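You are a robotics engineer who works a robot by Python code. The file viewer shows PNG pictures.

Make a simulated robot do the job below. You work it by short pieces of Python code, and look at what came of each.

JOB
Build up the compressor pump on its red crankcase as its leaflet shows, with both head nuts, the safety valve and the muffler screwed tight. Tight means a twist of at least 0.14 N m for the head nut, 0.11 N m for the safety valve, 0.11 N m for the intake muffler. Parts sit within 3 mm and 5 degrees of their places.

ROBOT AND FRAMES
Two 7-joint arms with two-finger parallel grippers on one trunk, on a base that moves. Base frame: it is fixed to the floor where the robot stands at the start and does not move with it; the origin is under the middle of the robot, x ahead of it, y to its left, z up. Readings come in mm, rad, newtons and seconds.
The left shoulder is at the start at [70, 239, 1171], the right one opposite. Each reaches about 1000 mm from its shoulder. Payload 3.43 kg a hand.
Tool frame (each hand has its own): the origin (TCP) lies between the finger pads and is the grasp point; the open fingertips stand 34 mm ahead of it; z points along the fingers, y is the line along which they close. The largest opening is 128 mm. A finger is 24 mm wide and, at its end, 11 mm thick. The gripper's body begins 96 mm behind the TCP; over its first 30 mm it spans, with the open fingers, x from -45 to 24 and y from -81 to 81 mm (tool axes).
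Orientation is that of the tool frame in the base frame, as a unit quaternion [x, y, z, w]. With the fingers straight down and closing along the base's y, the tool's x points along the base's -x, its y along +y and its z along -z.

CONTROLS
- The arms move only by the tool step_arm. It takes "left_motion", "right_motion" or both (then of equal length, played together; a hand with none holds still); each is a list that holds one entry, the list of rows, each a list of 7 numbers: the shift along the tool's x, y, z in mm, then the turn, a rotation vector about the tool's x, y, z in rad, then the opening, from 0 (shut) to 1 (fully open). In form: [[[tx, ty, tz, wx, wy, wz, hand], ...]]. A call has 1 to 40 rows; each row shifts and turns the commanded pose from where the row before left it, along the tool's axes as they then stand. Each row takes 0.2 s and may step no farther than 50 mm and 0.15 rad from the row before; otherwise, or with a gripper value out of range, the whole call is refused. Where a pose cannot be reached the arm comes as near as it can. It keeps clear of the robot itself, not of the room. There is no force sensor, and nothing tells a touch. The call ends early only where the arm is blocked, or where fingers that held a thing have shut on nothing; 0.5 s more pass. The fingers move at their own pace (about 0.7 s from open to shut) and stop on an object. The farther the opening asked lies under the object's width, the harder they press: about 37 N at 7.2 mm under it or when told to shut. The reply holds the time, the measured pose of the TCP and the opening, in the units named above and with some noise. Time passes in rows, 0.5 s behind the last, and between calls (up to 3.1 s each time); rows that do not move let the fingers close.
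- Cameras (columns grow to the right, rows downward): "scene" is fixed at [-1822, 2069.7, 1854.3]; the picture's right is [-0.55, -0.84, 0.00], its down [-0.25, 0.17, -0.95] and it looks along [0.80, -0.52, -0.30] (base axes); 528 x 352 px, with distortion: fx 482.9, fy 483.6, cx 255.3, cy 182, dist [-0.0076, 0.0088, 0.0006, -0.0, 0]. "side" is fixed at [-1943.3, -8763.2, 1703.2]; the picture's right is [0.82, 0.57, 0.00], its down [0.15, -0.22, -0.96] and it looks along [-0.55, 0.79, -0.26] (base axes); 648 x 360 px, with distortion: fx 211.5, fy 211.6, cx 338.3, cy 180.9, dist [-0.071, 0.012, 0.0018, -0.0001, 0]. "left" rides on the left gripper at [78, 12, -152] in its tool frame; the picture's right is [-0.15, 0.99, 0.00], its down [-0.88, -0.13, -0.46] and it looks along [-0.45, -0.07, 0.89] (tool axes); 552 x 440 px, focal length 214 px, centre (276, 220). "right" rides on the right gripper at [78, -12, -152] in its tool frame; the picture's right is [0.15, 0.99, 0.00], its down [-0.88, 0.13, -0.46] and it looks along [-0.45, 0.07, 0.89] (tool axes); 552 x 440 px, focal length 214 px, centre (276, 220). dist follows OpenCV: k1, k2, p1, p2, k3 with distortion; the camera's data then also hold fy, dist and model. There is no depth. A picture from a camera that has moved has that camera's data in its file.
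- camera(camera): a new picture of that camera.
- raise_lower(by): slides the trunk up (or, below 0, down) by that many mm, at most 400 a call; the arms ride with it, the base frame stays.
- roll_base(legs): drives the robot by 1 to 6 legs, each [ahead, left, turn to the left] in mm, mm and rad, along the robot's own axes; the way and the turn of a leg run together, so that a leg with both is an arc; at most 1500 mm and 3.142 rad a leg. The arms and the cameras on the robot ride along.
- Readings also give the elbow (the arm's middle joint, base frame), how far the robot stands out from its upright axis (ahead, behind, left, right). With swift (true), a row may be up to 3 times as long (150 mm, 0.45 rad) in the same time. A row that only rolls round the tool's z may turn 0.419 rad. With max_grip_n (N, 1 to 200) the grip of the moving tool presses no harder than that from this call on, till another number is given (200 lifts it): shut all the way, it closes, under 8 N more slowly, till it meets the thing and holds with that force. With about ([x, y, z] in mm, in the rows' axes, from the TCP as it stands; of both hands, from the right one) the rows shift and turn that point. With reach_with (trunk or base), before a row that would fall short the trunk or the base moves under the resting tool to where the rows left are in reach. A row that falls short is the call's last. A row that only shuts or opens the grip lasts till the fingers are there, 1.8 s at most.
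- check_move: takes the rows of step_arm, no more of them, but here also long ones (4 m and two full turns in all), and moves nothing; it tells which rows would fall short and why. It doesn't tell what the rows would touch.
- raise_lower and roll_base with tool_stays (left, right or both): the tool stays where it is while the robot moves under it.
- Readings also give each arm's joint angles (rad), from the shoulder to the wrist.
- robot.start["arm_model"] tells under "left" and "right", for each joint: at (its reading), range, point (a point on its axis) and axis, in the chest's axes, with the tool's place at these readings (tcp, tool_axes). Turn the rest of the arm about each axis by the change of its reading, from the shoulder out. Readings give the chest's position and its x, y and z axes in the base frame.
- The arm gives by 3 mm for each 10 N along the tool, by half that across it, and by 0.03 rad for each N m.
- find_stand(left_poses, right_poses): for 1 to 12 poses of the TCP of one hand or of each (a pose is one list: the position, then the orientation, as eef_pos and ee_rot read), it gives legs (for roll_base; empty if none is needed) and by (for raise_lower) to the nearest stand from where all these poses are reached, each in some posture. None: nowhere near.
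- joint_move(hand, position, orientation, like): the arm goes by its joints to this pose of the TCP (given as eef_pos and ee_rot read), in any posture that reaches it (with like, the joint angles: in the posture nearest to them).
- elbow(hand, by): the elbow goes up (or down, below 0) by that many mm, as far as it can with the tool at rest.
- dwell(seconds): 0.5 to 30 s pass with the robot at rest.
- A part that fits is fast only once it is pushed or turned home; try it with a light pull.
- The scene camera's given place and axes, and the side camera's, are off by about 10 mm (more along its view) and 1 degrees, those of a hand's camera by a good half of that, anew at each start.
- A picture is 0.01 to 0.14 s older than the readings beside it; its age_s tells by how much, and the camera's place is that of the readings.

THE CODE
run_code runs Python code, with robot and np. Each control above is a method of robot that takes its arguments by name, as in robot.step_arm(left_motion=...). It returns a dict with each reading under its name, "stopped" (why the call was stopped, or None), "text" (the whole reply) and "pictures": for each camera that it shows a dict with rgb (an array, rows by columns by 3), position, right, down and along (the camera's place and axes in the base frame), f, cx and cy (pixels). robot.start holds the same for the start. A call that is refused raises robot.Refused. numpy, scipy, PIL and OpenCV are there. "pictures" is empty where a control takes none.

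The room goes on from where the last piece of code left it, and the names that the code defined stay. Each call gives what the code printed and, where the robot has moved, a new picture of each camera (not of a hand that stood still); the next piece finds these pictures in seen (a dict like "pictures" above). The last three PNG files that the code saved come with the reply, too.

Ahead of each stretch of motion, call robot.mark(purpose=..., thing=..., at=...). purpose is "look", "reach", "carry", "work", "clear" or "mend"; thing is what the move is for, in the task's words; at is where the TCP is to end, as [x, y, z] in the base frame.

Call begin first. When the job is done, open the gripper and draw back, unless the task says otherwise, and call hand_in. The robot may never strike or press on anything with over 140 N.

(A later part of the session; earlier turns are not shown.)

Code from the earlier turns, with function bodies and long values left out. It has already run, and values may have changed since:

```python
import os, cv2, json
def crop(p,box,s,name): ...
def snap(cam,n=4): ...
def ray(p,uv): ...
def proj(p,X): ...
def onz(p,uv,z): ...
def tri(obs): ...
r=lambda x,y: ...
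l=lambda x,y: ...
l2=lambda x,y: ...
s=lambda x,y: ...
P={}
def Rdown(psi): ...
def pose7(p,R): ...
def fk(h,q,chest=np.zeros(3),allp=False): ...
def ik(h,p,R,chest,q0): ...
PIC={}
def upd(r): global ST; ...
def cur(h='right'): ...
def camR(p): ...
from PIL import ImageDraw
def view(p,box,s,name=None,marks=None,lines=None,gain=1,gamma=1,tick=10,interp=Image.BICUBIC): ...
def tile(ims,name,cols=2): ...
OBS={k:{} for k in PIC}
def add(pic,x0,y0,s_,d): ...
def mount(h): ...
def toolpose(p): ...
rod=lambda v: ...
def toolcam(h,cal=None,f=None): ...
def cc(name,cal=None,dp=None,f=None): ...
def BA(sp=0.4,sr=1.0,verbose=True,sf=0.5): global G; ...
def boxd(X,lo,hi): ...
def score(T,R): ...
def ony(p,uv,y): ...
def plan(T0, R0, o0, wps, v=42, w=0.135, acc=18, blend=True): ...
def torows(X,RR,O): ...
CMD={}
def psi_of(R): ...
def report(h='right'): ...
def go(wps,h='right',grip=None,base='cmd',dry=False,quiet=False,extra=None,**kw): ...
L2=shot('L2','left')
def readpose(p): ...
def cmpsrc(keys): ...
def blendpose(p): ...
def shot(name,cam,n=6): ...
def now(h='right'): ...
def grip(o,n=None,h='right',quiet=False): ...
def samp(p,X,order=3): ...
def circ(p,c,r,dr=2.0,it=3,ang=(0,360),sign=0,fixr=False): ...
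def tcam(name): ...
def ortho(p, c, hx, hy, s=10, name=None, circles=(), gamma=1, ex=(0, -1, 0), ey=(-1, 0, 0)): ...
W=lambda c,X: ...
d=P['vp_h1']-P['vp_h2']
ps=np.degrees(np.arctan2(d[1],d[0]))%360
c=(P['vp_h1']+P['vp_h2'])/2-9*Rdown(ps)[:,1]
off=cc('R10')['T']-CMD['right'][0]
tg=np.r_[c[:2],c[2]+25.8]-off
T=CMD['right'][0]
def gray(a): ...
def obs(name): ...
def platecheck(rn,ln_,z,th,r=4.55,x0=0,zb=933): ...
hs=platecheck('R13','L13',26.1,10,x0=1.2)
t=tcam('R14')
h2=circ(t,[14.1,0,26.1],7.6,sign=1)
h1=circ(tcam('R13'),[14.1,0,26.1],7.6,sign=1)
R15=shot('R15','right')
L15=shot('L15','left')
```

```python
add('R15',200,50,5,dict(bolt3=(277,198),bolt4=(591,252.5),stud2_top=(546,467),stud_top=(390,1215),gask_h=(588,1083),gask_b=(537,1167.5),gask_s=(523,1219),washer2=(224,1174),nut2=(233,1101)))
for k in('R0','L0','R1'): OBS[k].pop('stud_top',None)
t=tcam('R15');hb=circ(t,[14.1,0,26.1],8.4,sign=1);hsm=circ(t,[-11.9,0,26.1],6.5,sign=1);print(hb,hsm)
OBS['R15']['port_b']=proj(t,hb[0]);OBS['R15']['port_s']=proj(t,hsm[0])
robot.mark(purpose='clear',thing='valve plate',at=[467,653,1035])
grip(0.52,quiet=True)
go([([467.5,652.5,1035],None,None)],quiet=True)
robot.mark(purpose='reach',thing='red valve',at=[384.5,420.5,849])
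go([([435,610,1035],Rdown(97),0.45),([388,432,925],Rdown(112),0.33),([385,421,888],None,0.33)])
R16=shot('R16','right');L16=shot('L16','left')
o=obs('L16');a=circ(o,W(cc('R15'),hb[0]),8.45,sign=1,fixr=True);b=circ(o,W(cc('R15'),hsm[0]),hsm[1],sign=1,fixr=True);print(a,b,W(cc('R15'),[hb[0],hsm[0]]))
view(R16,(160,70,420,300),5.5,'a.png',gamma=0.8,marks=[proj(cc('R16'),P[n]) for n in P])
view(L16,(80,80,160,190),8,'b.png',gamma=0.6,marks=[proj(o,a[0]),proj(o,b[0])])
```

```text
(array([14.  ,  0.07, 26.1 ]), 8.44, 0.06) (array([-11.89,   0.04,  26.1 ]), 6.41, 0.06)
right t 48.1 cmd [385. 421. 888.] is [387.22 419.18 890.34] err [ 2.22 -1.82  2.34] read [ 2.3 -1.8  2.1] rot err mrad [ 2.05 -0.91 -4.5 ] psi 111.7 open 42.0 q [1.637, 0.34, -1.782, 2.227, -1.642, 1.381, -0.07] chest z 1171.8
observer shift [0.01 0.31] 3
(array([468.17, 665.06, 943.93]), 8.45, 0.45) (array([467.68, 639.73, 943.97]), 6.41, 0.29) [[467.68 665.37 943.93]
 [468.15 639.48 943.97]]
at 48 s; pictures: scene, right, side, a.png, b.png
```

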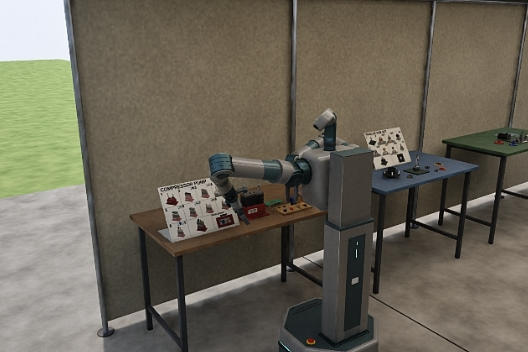

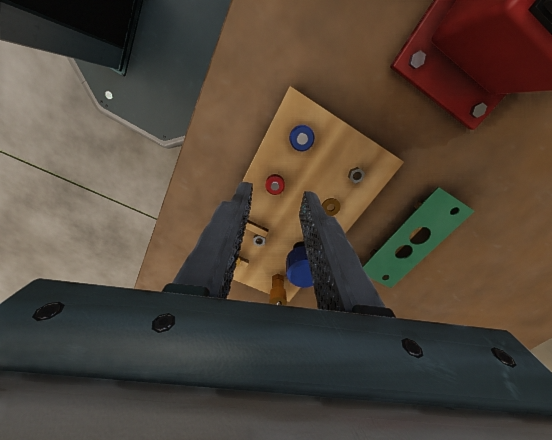

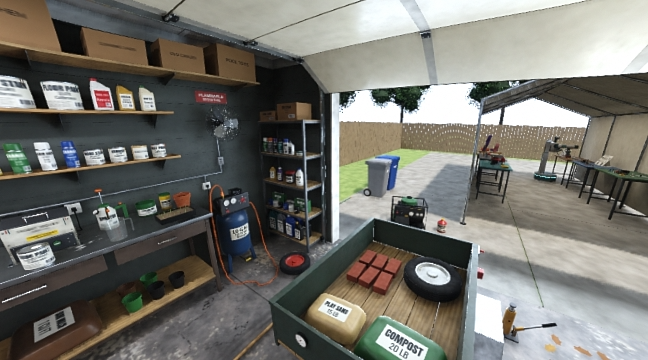

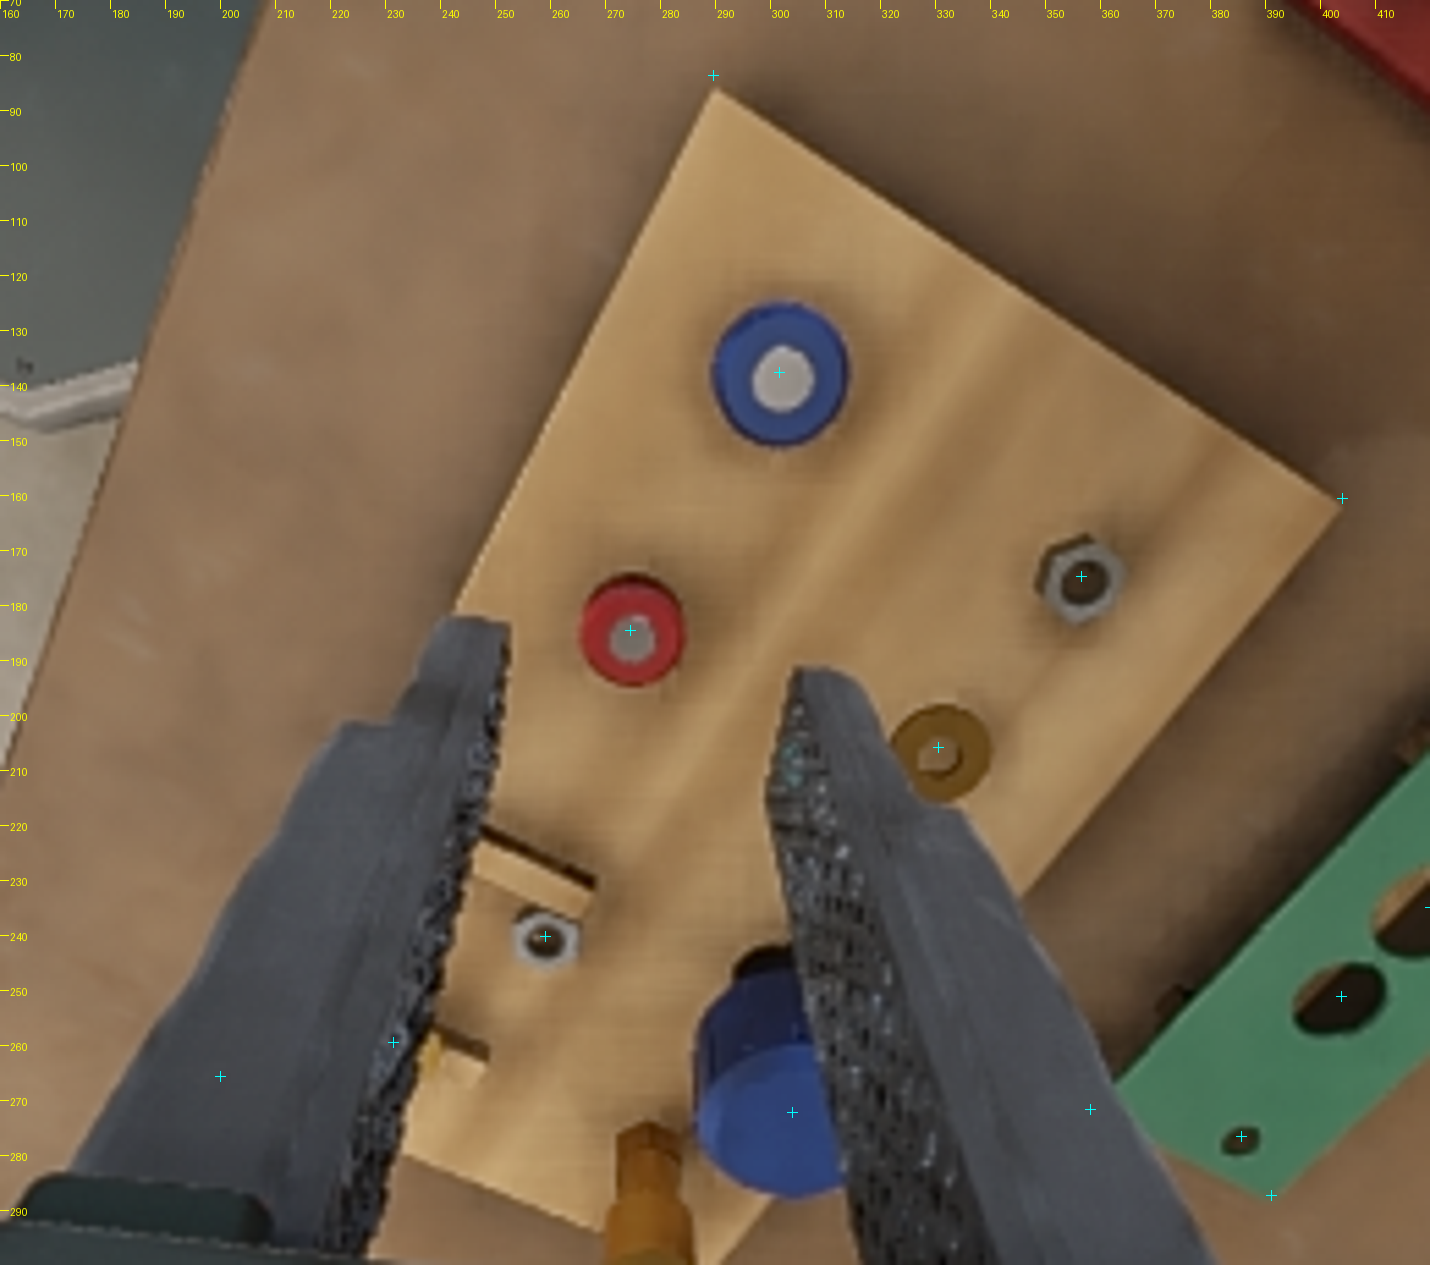

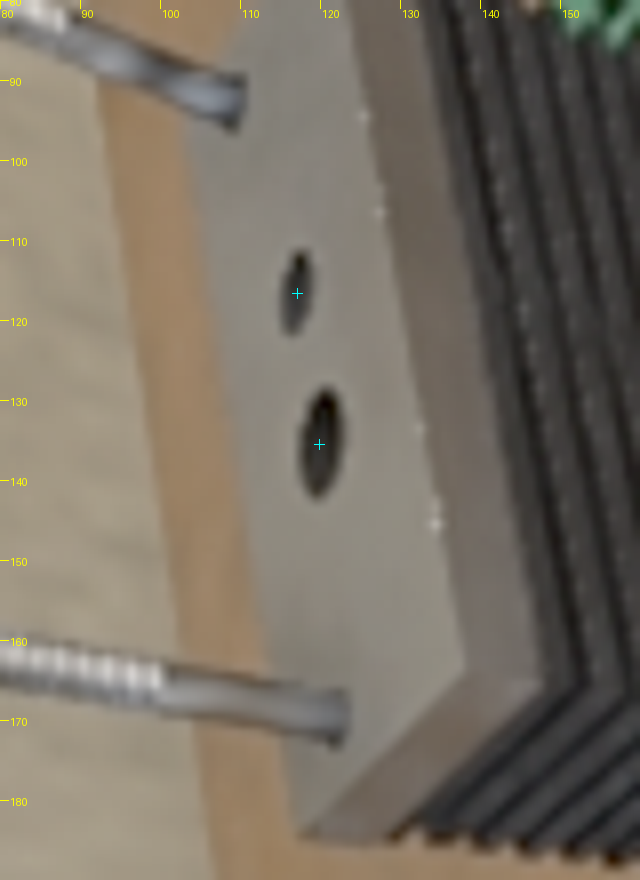

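```python
add('R16',160,70,5.5,dict(tray2=(716,86),tray3=(1344,506),blue=(783,379),red=(632.5,638.5),nut2=(1085,582.5),washer2=(941,753.5),nut1=(546,944),gask_h2=(1241,1141),gask_c3=(1271,1200)))
c=cc('R16')
for n,r_,sg in[('gask_h',4.6,1),('bolt1',5,-1),('bolt2',5,-1)]:
    f_=circ(c,P[n],r_,sign=sg);print(n,f_);OBS['R16'][n]=proj(c,f_[0])
OBS['L2']['port_b']=np.array([80+321/8,80+442/8])-L16['oc'];OBS['L2']['port_s']=np.array([80+296/8,80+293/8])-L16['oc']
OBS['L2']['red']=np.array([50+932/6,8/6])
for k in('R0','L1'): OBS[k].pop('red');OBS[k].pop('blue')
BA(sp=0.8,sr=1.5,verbose=['red','blue','port','tray','stud','nut']);cmpsrc(['R10','R15','R16'])
c=cc('R16');print(circ(c,P['red']-[0,0,3],9.5),circ(c,P['blue']-[0,0,3],11))
view(L16,(0,262,100,345),12,'a.png')
view(L16,(190,0,240,50),18,'b.png',lines=[proj(obs('L16'),[P['blue']*[1,1,0]+[11*np.cos(a),11*np.sin(a),z] for a in np.linspace(0,6.283,40)]) for z in(814,824)])
```

```text
gask_h (array([569.91, 491.88, 813.72]), 4.76, 0.08)
bolt1 (array([433.54, 568.03, 809.47]), 5.47, 0.17)
bolt2 (array([509.73, 570.17, 809.46]), 5.55, 0.16)
cost 137.6253020231425 433
CAL {'left': array([ 3.39,  6.2 , -3.96,  1.32,  0.16, -3.46]), 'right': array([-1.07,  0.1 , 20.24, -5.45,  3.  , -6.79])} {'left': np.float64(214.28352186121074), 'right': np.float64(214.17768221884)} sd [0.25 0.33 0.75 1.16 1.15 1.07 0.19 0.31 0.66 1.01 0.85 0.85 0.36 0.32] G [  22.21 -102.59   29.55   53.89   33.82   11.61]
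L0 [ 0.7  -0.57  0.38 -1.09 -0.38  0.13] rms 0.16 []
R0 [ 0.27  0.13  0.61 -0.45  0.87 -0.63] rms 0.24 [('head_c', array([ 0.9, -0.2]))]
L1 [ 0.09 -0.08 -0.11  1.08  0.77  0.12] rms 0.24 [('head_c2', array([-1. , -0.5]))]
R1 [-0.04 -0.74 -0.68 -1.15 -0.79  0.77] rms 0.22 [('cc_top2', array([ 0.9, -0. ])), ('gask_c4', array([-0.9,  0. ]))]
R2 [-0.41  0.05 -0.04 -0.01  1.16 -0.05] rms 0.12 []
L2 [-0.44  0.34 -0.68 -0.91 -0.39  0.59] rms 0.22 [('head_c', array([-0.2,  0.8]))]
R3 [-1.1   0.64  0.47  1.19  0.11 -0.33] rms 0.10 []
R4 [ 0.46 -0.78  0.51  0.09 -0.13 -0.2 ] rms 0.13 []
R6 [ 0.32 -0.26  0.21  0.39 -0.59  0.57] rms 0.12 []
R8 [ 0.92  0.19 -0.34 -0.72  0.28 -0.49] rms 0.12 []
R9 [ 0.2   0.15  0.17 -0.57 -0.13  0.28] rms 0.15 []
R10 [-0.34  0.08 -0.43  0.37 -0.23 -1.31] rms 0.09 []
R15 [ 0.02  0.08  0.29  0.05 -0.82  0.53] rms 0.18 []
R16 [-0.79  0.66 -0.42 -0.63 -0.19  0.61] rms 0.11 []
tray1 [358.83 280.05 813.87] [0.43 0.45 0.71]
tray2 [352.28 499.62 813.86] [0.39 0.38 0.71]
tray3 [481.72 502.97 813.88] [0.36 0.35 0.7 ]
nut1 [402.77 354.1  820.01] [0.4  0.41 0.73]
red [384.01 420.67 824.13] [0.4  0.45 0.86]
blue [382.88 470.35 824.27] [0.39 0.38 0.82]
nut2 [448.74 469.08 819.24] [0.39 0.37 0.78]
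stud_base [478.48 599.21 875.39] [0.43 0.41 0.76]
stud_top [478.24 597.88 986.99] [0.45 0.61 0.78]
stud2_top [475.16 706.48 987.1 ] [0.42 0.37 0.78]
port_b [467.72 665.35 943.93] [0.42 0.43 0.78]
port_s [468.25 639.46 943.93] [0.42 0.47 0.78]
R10 cam [-0.02  0.47  0.73  1.57  1.81 -0.18] read [ 0.46 -0.26  0.33 -1.2  -0.44  1.95] fk [-1.91 -2.11  1.1   2.45 -4.    2.32] cmd [ 1.42  1.39 -0.27  0.74  3.58  0.69]
R15 cam [ 0.25  0.56 -0.13  2.9   2.15 -0.89] read [-0.11 -0.29 -0.34 -1.32  0.25 -0.38] fk [-1.78 -1.31  2.48  2.21 -3.25 -0.16] cmd [-0.11  1.81 -3.84  1.51  0.28  2.51]
R16 cam [ 0.56 -0.72  1.14  1.54  0.67 -1.41] read [ 0.87 -0.64  0.18  0.24 -0.01 -0.27] fk [-1.79 -2.64  1.83  2.25 -2.93  0.21] cmd [-1.43  1.16 -1.92 -1.42  1.11  3.89]
(array([384.07, 420.98, 821.13]), 10.14, 0.34) (array([382.96, 470.27, 821.27]), 11.04, 0.14)
at 48 s; pictures: a.png, b.png
```

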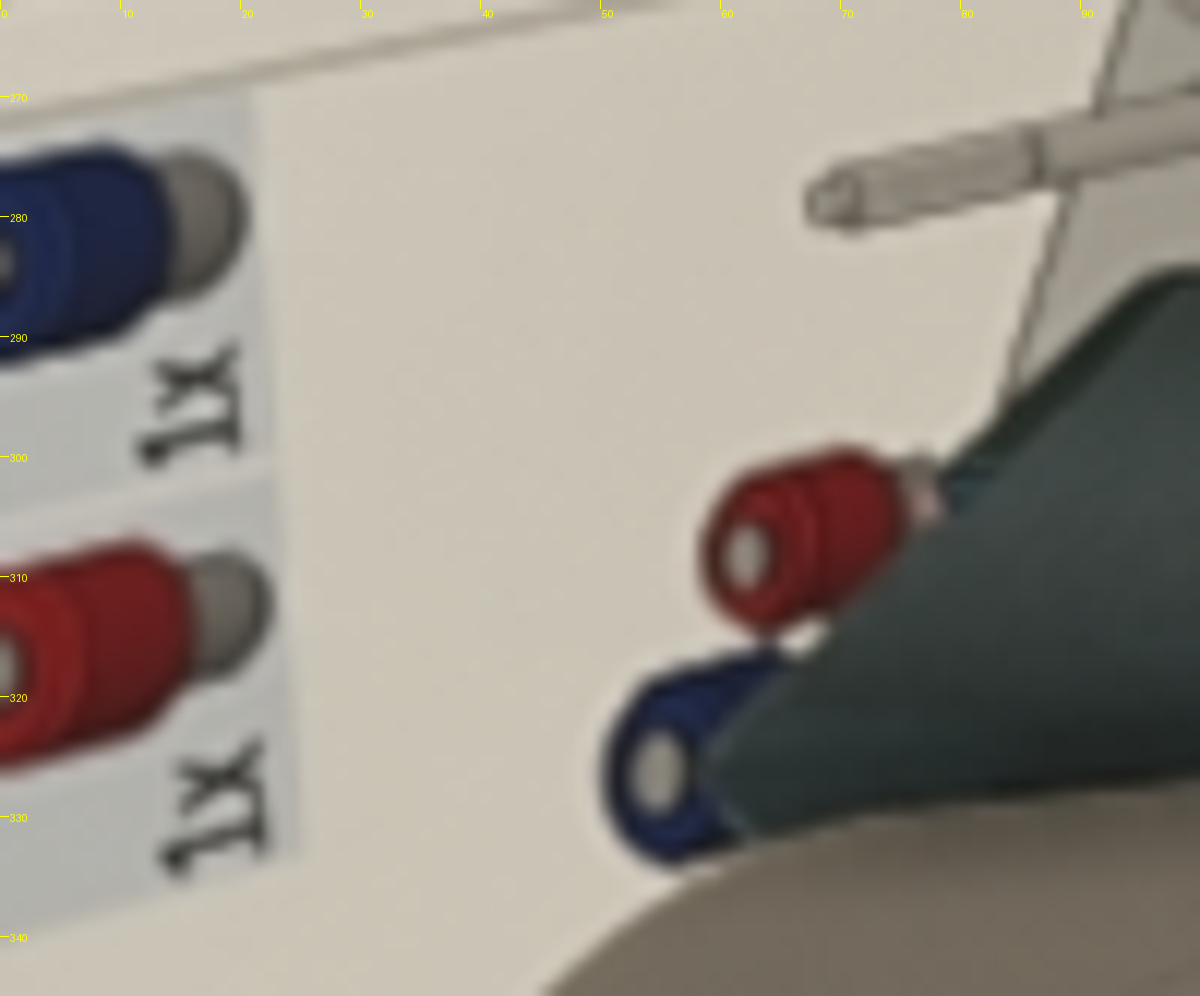

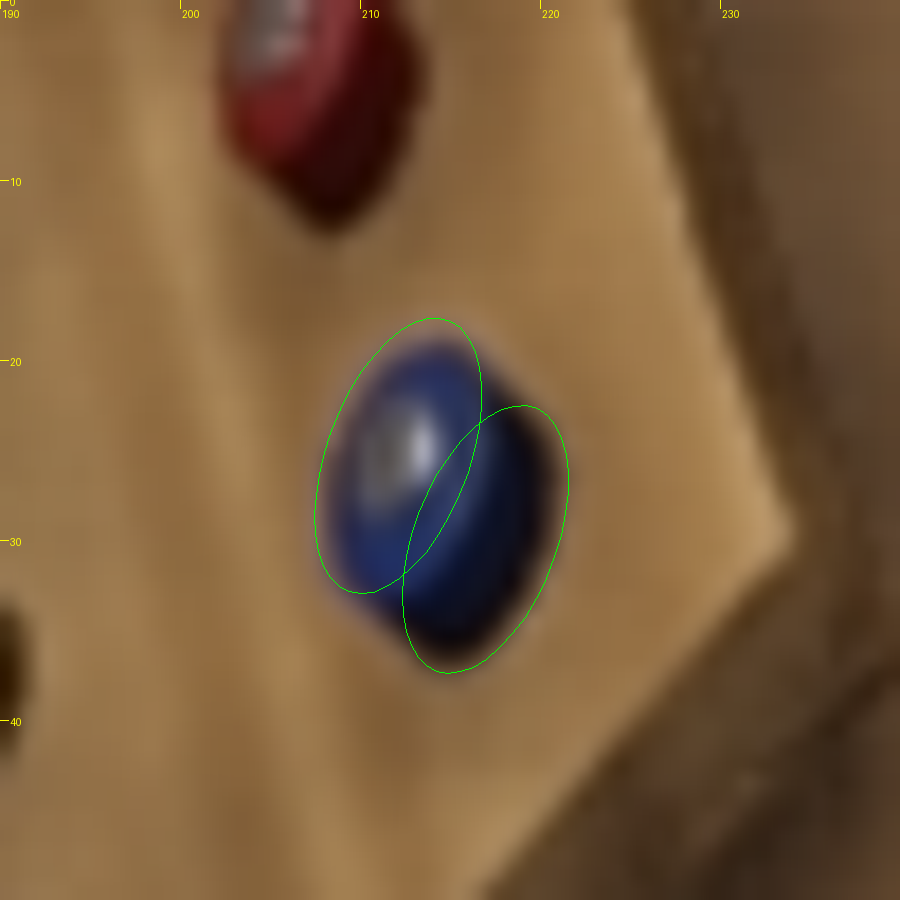

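```python
robot.mark(purpose='reach',thing='red valve',at=[383,421.6,847.6])
go([([383,421.6,858],None,0.27,20),([383,421.6,847.6],None,None,7)])
R17=shot('R17','right');t=tcam('R17');z=cc('R17')['T'][2]-P['red'][2];a=circ(t,[0,0,z],4.2,dr=2.5);print(a)
if a[2]<0.2 and np.abs(a[0][:2]).max()<2.5: grip(0.04,37)
R18=shot('R18','right');t=tcam('R18');print(circ(t,[0,0,z],4.2,dr=2.5))
tile([view(R17,(235,160,320,240),8),view(R18,(235,160,320,240),8)],'a.png')
```

```text
right t 49.4 cmd [383.  421.6 847.6] is [383.2  419.92 850.05] err [ 0.2  -1.68  2.45] read [ 0.2 -2.6  2.1] rot err mrad [ 0.39  0.54 -4.26] psi 111.8 open 34.8 q [1.567, 0.328, -1.831, 2.21, -1.735, 1.363, -0.058] chest z 1171.9
(array([-1.1 ,  0.39, 25.92]), 4.06, 0.12)
right t 50.0 cmd [383.  421.6 847.6] is [383.41 420.11 850.06] err [ 0.41 -1.49  2.46] read [ 0.4 -2.4  2.1] rot err mrad [ 0.27  0.48 -4.25] psi 111.8 open 17.4 q [1.567, 0.326, -1.831, 2.21, -1.735, 1.363, -0.058] chest z 1171.8
(array([-1.26,  0.05, 25.92]), 4.01, 0.06)
at 50 s; pictures: scene, right, side, a.png
```

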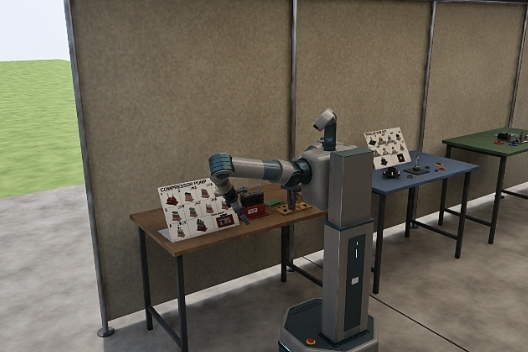

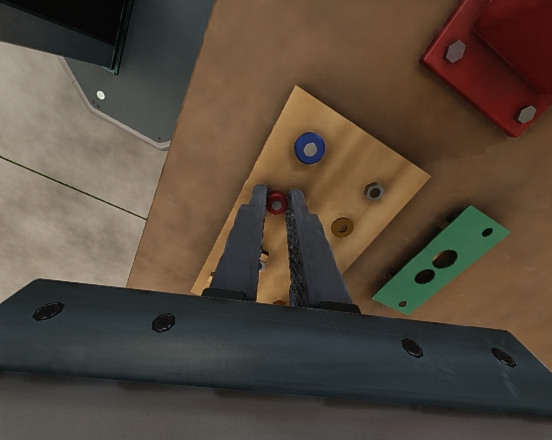

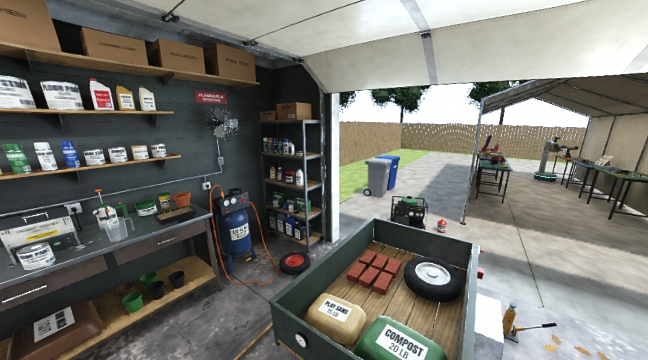

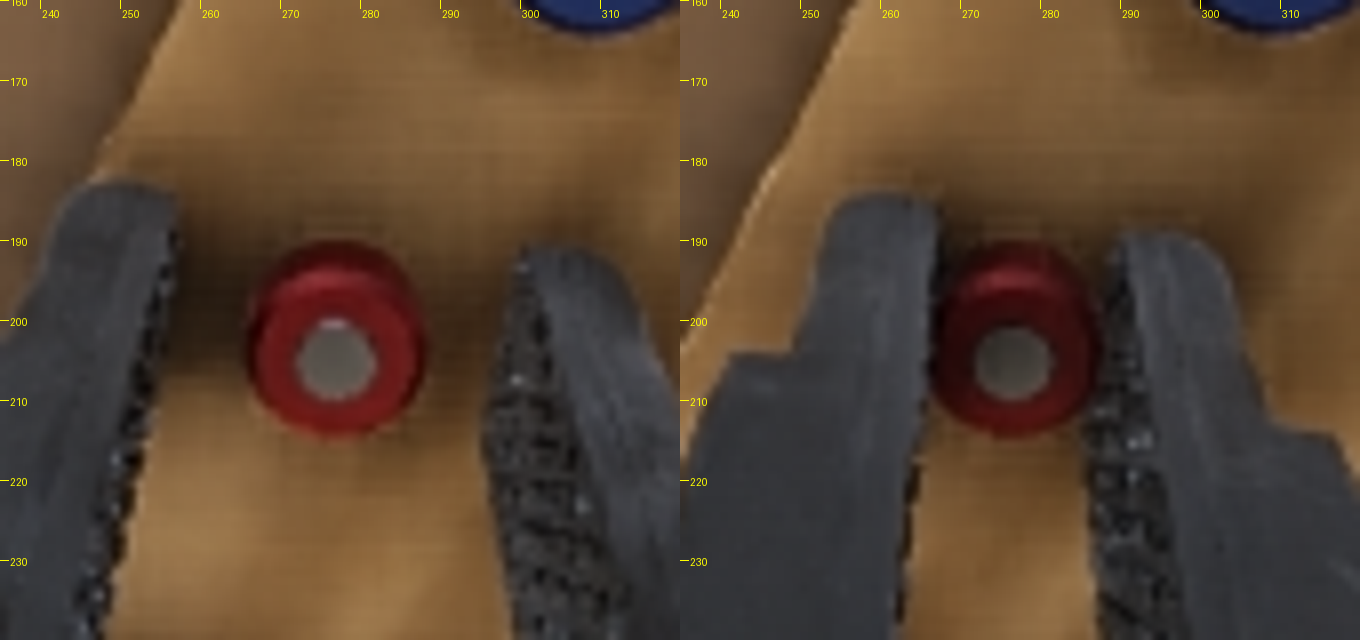

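```python
robot.mark(purpose='carry',thing='red valve',at=[467.6,642,985])
T=CMD['right'][0]
go([(T+[0,0,30],None,None,20),([400,510,975],None,None),([445,622,1018],None,None),([466,640,1013],None,None,25),([467.6,642,1001],None,None,12)])
R19=shot('R19','right');L19=shot('L19','left')
def ring(c,r,n=40): return np.array(c,float)+r*np.array([[np.cos(a),np.sin(a),0] for a in np.linspace(0,2*np.pi,n)])
def side(o,c,hx,hz,s_,**kw):
    d=np.array(c)-o['position'];e=np.array([d[1],-d[0],0]);e/=np.linalg.norm(e);print('side view right =',e)
    im=ortho(o,c,hx,hz,s_,ex=e,ey=(0,0,-1),**kw);dr=ImageDraw.Draw(im)
    for y in range(0,im.height,16): dr.line([(im.width/2,y),(im.width/2,y+4)],fill='cyan')
    return im
t=tcam('R19');a=circ(t,[0,0,z],4.2,dr=2.5);c=cc('R19');print(a,W(c,a[0]))
side(obs('L19'),P['port_s']+[0,0,18],35,32,13,gamma=0.7).save('a.png')
view(c,(215,65,355,305),6,'b.png',gamma=0.7,marks=[proj(c,P[n]) for n in P],lines=[proj(c,ring(P['port_b'],8.44)),proj(c,ring(P['port_s'],6.4))])
```

```text
right t 53.4 cmd [ 467.6  642.  1001. ] is [ 468.5   641.71 1001.4 ] err [ 0.9  -0.29  0.4 ] read [ 0.9 -0.3  0.1] rot err mrad [-0.95  1.46 -2.82] psi 111.8 open 17.4 q [1.766, -0.148, -1.609, 1.491, -1.374, 1.518, -0.328] chest z 1170.4
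(array([-1.18, -0.02, 25.92]), 4.03, 0.15) [468.88 640.58 975.48]
observer shift [-0.02  0.2 ] 3
side view right = [-0.65 -0.76  0.  ]
at 53 s; pictures: scene, right, side, a.png, b.png
```

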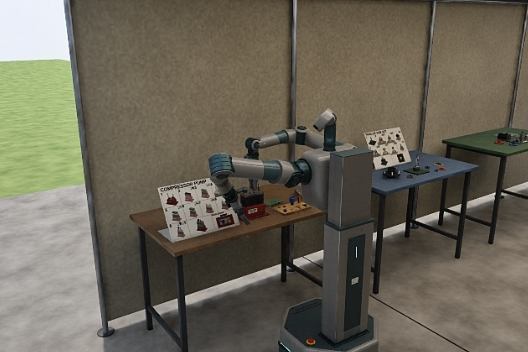

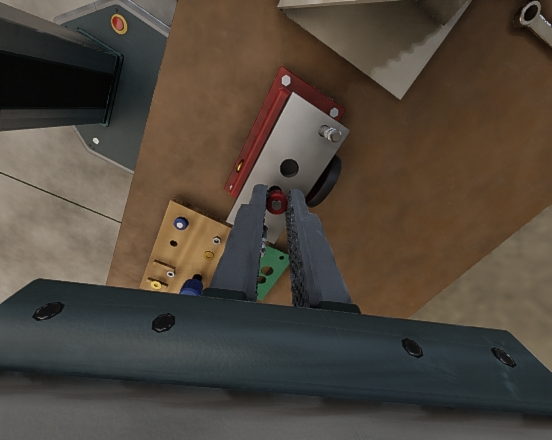

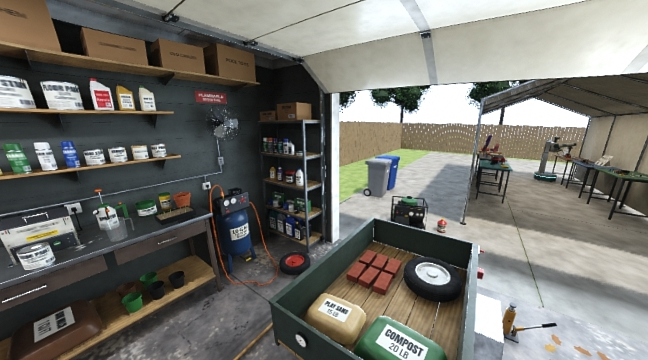

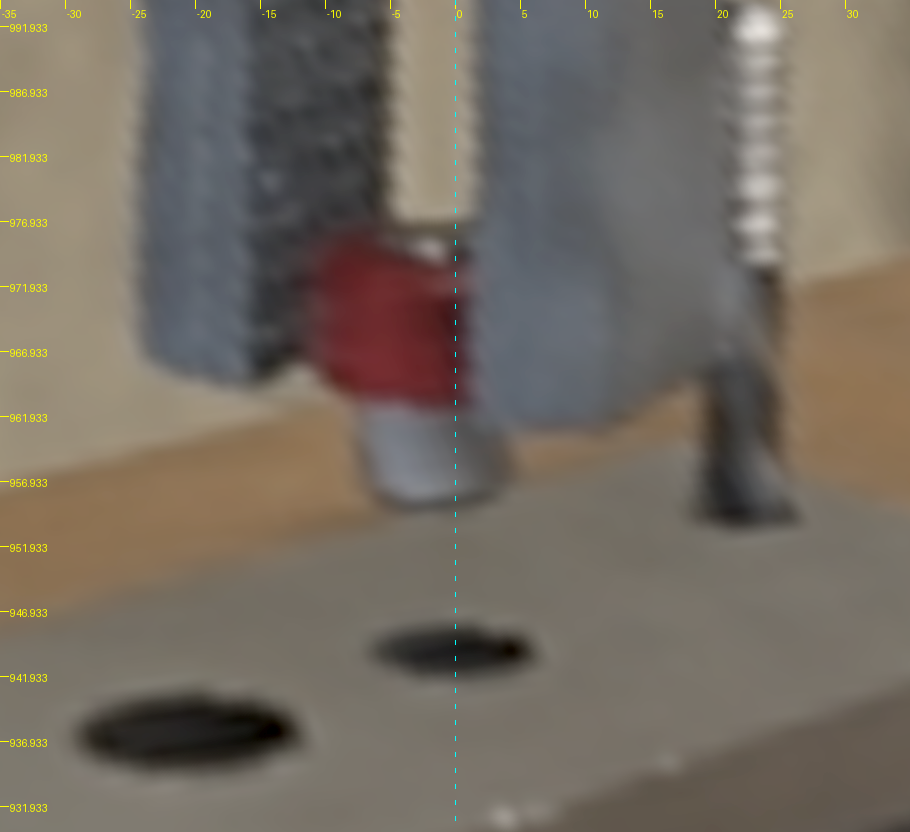

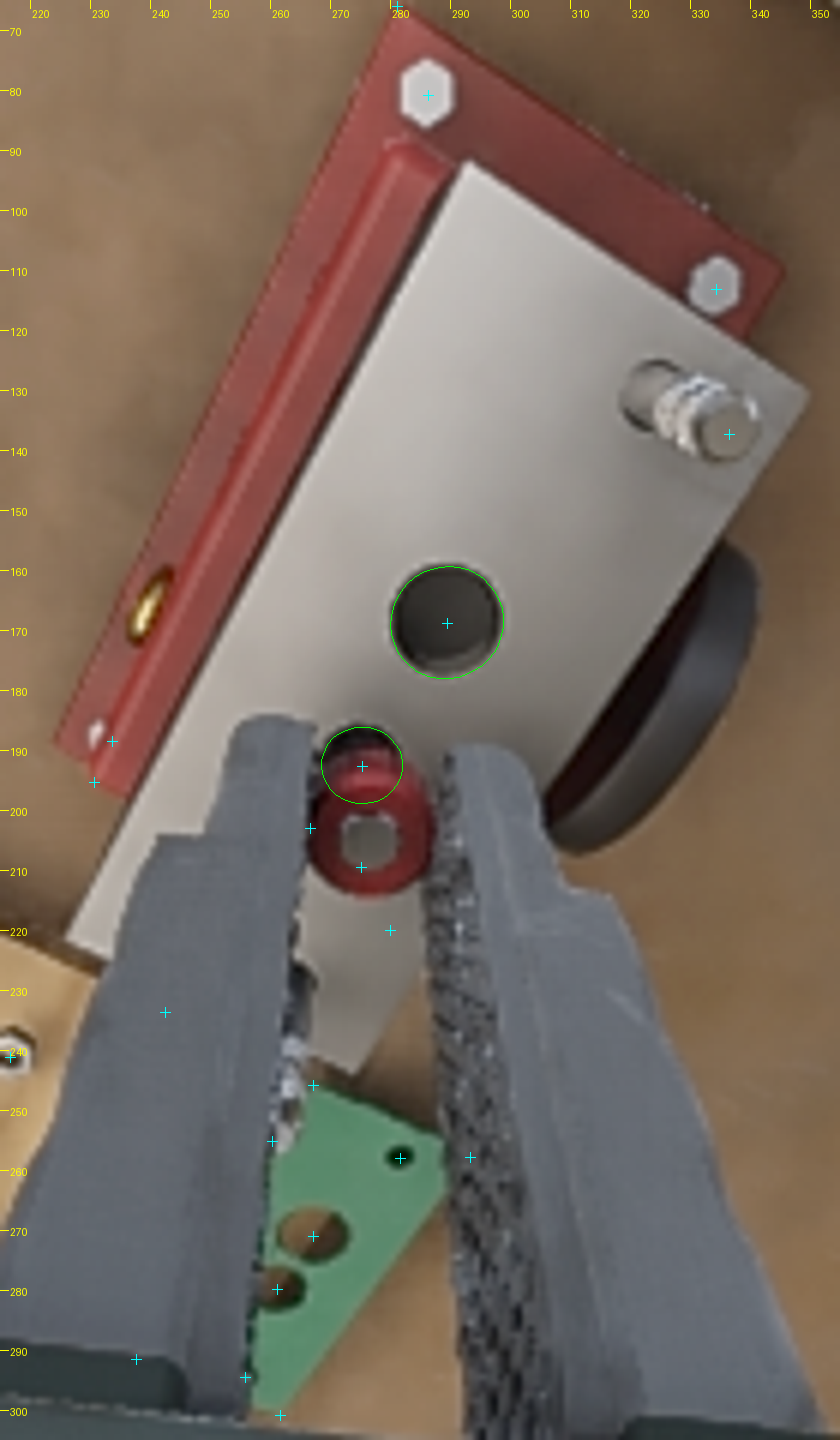

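```python
robot.mark(purpose='work',thing='red valve',at=[466.7,641,979])
go([([466.7,641.0,993],None,None,5),([466.7,641.0,980],None,None,3.5)])
def vcheck(n,port,z,r=4.1):
    shot('R%d'%n,'right');shot('L%d'%n,'left');t=tcam('R%d'%n);a=circ(t,[0,0,z],r,dr=2.5);c=cc('R%d'%n);print(a,W(c,a[0]))
    tile([side(obs('L%d'%n),np.r_[P[port][:2],960],30,28,13,gamma=0.7),view(c,(235,150,320,240),8,gamma=0.7)],'a.png')
vcheck(20,'port_s',z)
```

```text
right t 55.0 cmd [466.7 641.  980. ] is [466.86 639.19 980.72] err [ 0.16 -1.81  0.72] read [ 0.2 -2.3  0.3] rot err mrad [-0.8   1.51 -3.29] psi 111.8 open 17.4 q [1.74, -0.145, -1.634, 1.51, -1.4, 1.494, -0.314] chest z 1170.4
(array([-1.03, -0.04, 25.92]), 4.18, 0.2) [467.17 638.2  954.8 ]
observer shift [-0.08  0.1 ] 3
side view right = [-0.65 -0.76  0.  ]
at 55 s; pictures: scene, right, side, a.png
```

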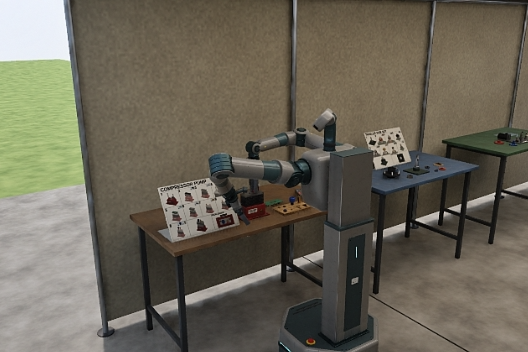

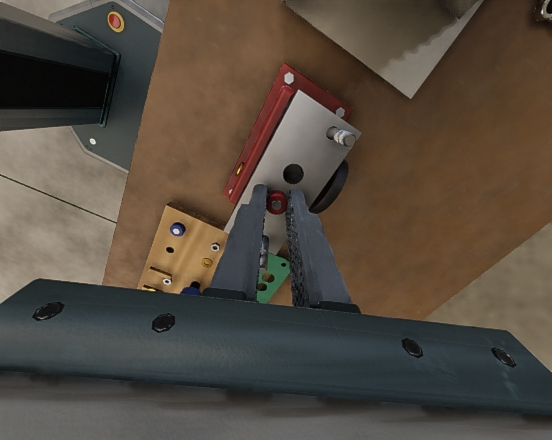

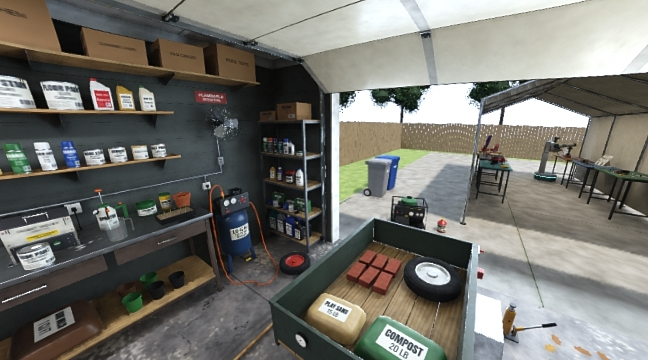

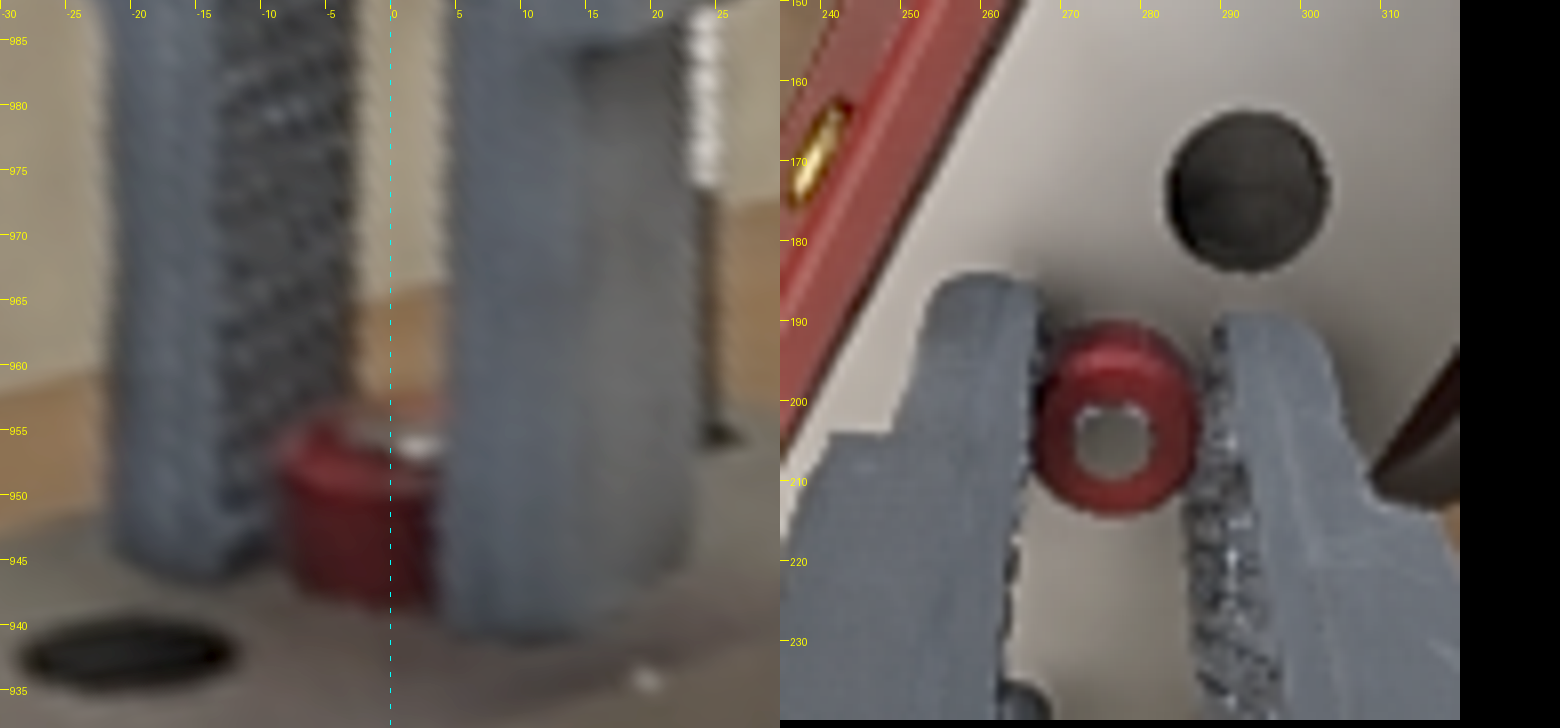

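```python
go([([467.1,641.5,974],None,None,3)])
vcheck(21,'port_s',z);os.replace('a.png','b.png')
go([([467.1,641.5,981.5],None,None,4)])
vcheck(22,'port_s',z)
```

```text
right t 55.8 cmd [467.1 641.5 974. ] is [466.95 640.3  979.77] err [-0.15 -1.2   5.77] read [-0.2 -1.4  5.3] rot err mrad [ 0.54  0.46 -2.86] psi 111.8 open 17.4 q [1.737, -0.147, -1.635, 1.508, -1.403, 1.492, -0.316] chest z 1170.5
(array([-1.15, -0.02, 25.92]), 4.07, 0.16) [467.35 639.24 953.85]
observer shift [-0.02  0.49] 3
side view right = [-0.65 -0.76  0.  ]
right t 56.9 cmd [467.1 641.5 981.5] is [467.01 640.28 982.18] err [-0.09 -1.22  0.68] read [-0.1 -1.5  0.4] rot err mrad [-0.23  0.61 -2.76] psi 111.8 open 17.4 q [1.742, -0.145, -1.632, 1.51, -1.4, 1.496, -0.314] chest z 1169.7
(array([-0.91, -0.01, 25.92]), 4.24, 0.23) [467.32 639.43 956.26]
observer shift [0.06 0.25] 3
side view right = [-0.65 -0.76  0.  ]
at 57 s; pictures: scene, side, b.png, a.png
```

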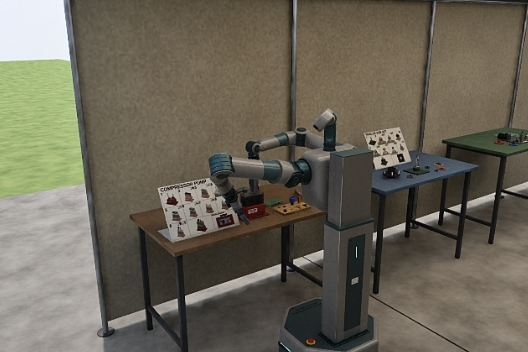

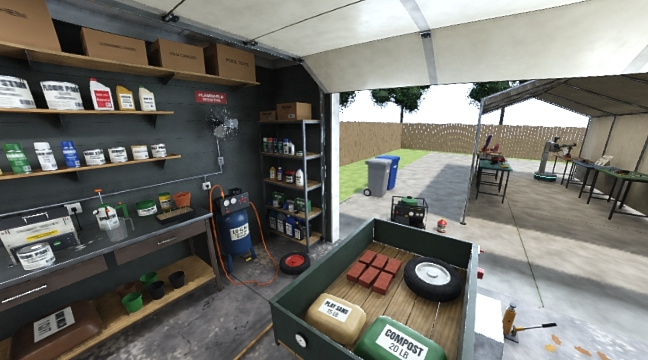

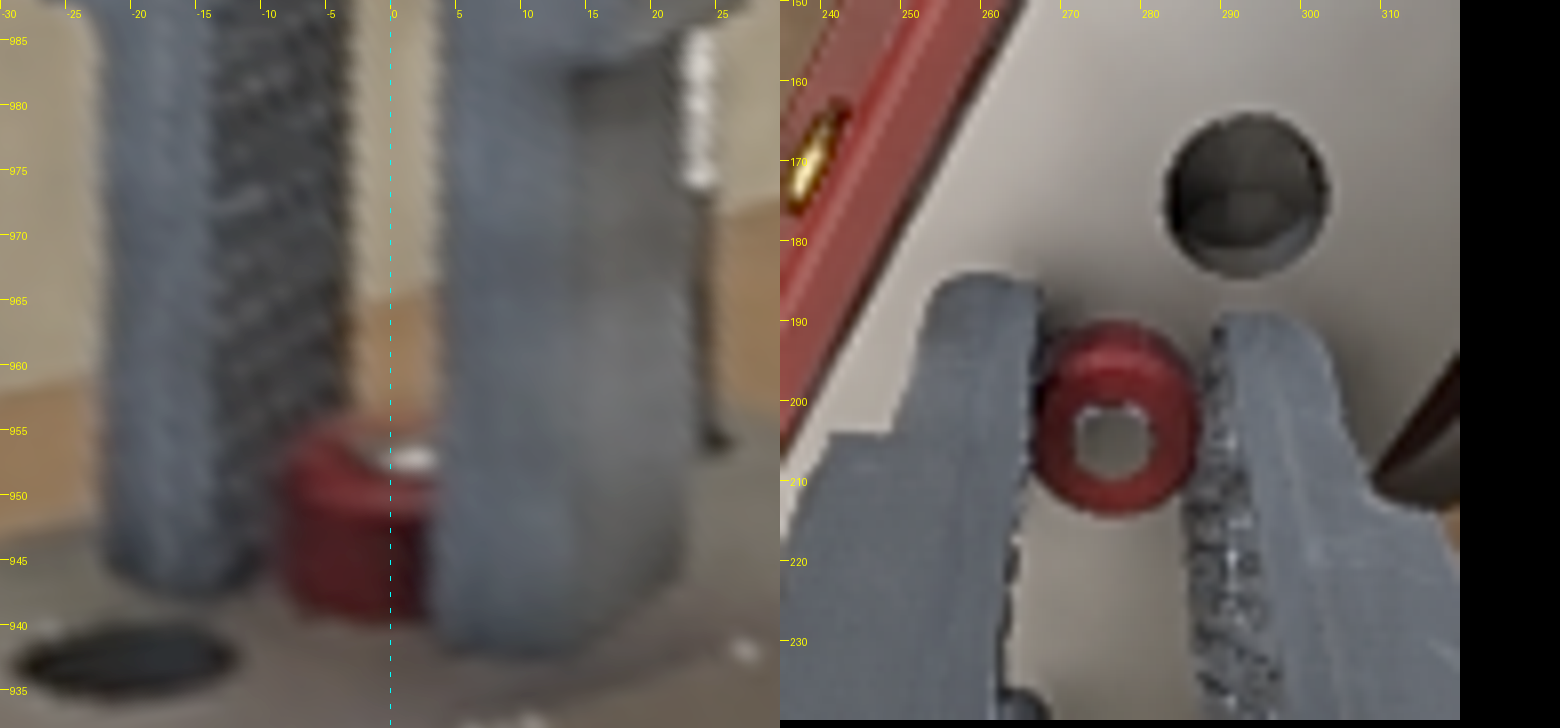

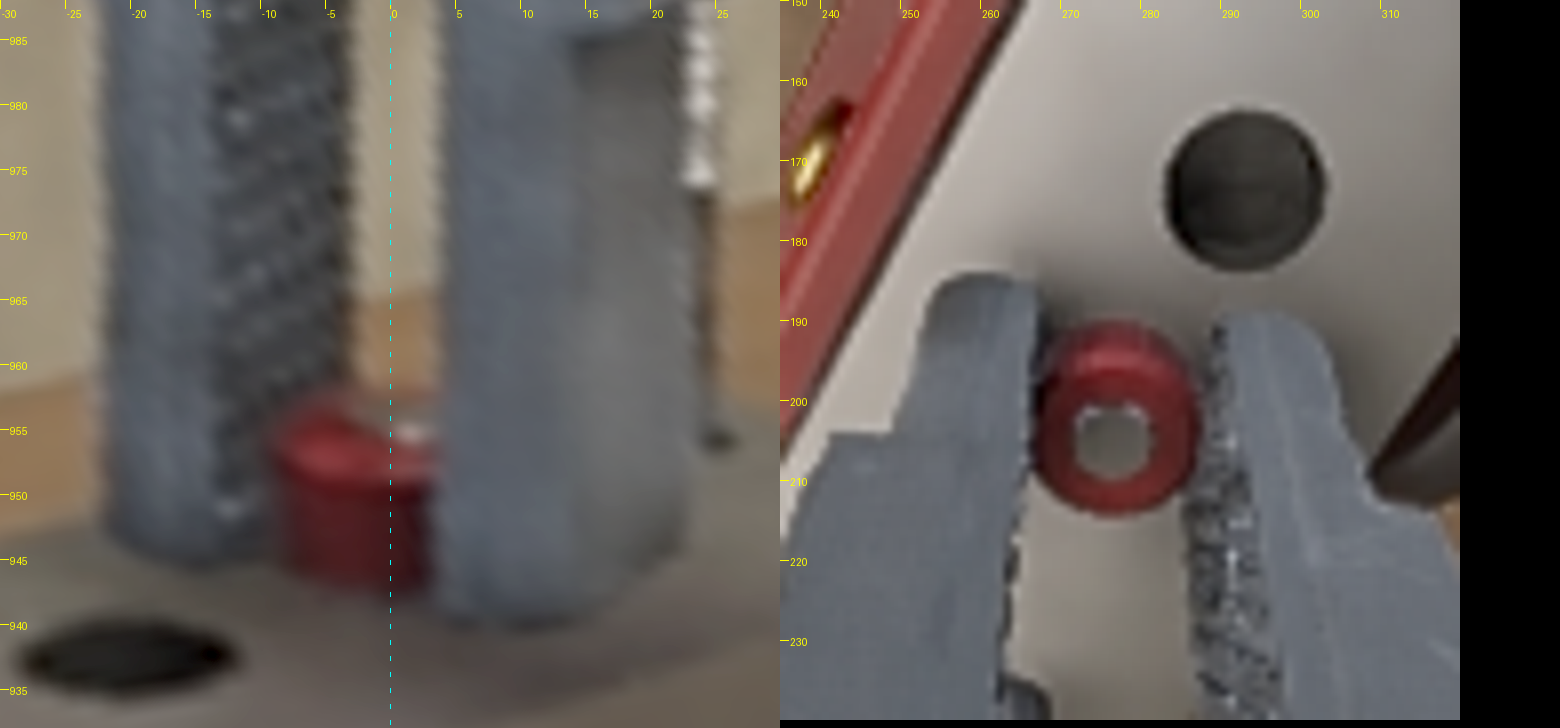

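```python
go([([467.3,641.5,976],None,None,3)])
robot.mark(purpose='clear',thing='red valve',at=[467,641,1020])
grip(0.23,quiet=True)
go([([467.3,641.5,1005],None,None,25),([460,635,1022],None,None)],quiet=True)
robot.mark(purpose='reach',thing='blue valve',at=[382.5,471,847.6])
go([([420,600,1010],None,0.3),([385,480,920],None,None),([382.3,471,872],None,0.3)])
R23=shot('R23','right');L23=shot('L23','left')
c=cc('R23');a=circ(c,P['blue'],5,dr=3);print(a,P['blue'],a[0]-c['T'])
tile([side(obs('L23'),np.r_[P['port_s'][:2],960],30,28,13,gamma=0.7),view(c,(235,150,320,240),8,gamma=0.7,marks=[proj(c,a[0])])],'a.png')
```

```text
right t 57.6 cmd [467.3 641.5 976. ] is [467.51 639.94 981.16] err [ 0.21 -1.56  5.16] read [ 0.  -1.9  5.4] rot err mrad [ 0.26  0.37 -2.86] psi 111.8 open 17.4 q [1.737, -0.145, -1.634, 1.51, -1.403, 1.492, -0.316] chest z 1170.0
right t 61.7 cmd [382.3 471.  872. ] is [381.38 468.61 872.57] err [-0.92 -2.39  0.57] read [-1.2 -2.4  0.8] rot err mrad [-1.35  1.62 -2.82] psi 111.8 open 38.4 q [1.616, 0.208, -1.801, 2.143, -1.656, 1.361, -0.019] chest z 1171.1
(array([382.9 , 469.7 , 824.27]), 4.73, 0.14) [382.88 470.35 824.27] [  1.52   1.09 -48.3 ]
observer shift [0.06 0.34] 3
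side view right = [-0.65 -0.76  0.  ]
at 62 s; pictures: scene, right, side, a.png
```

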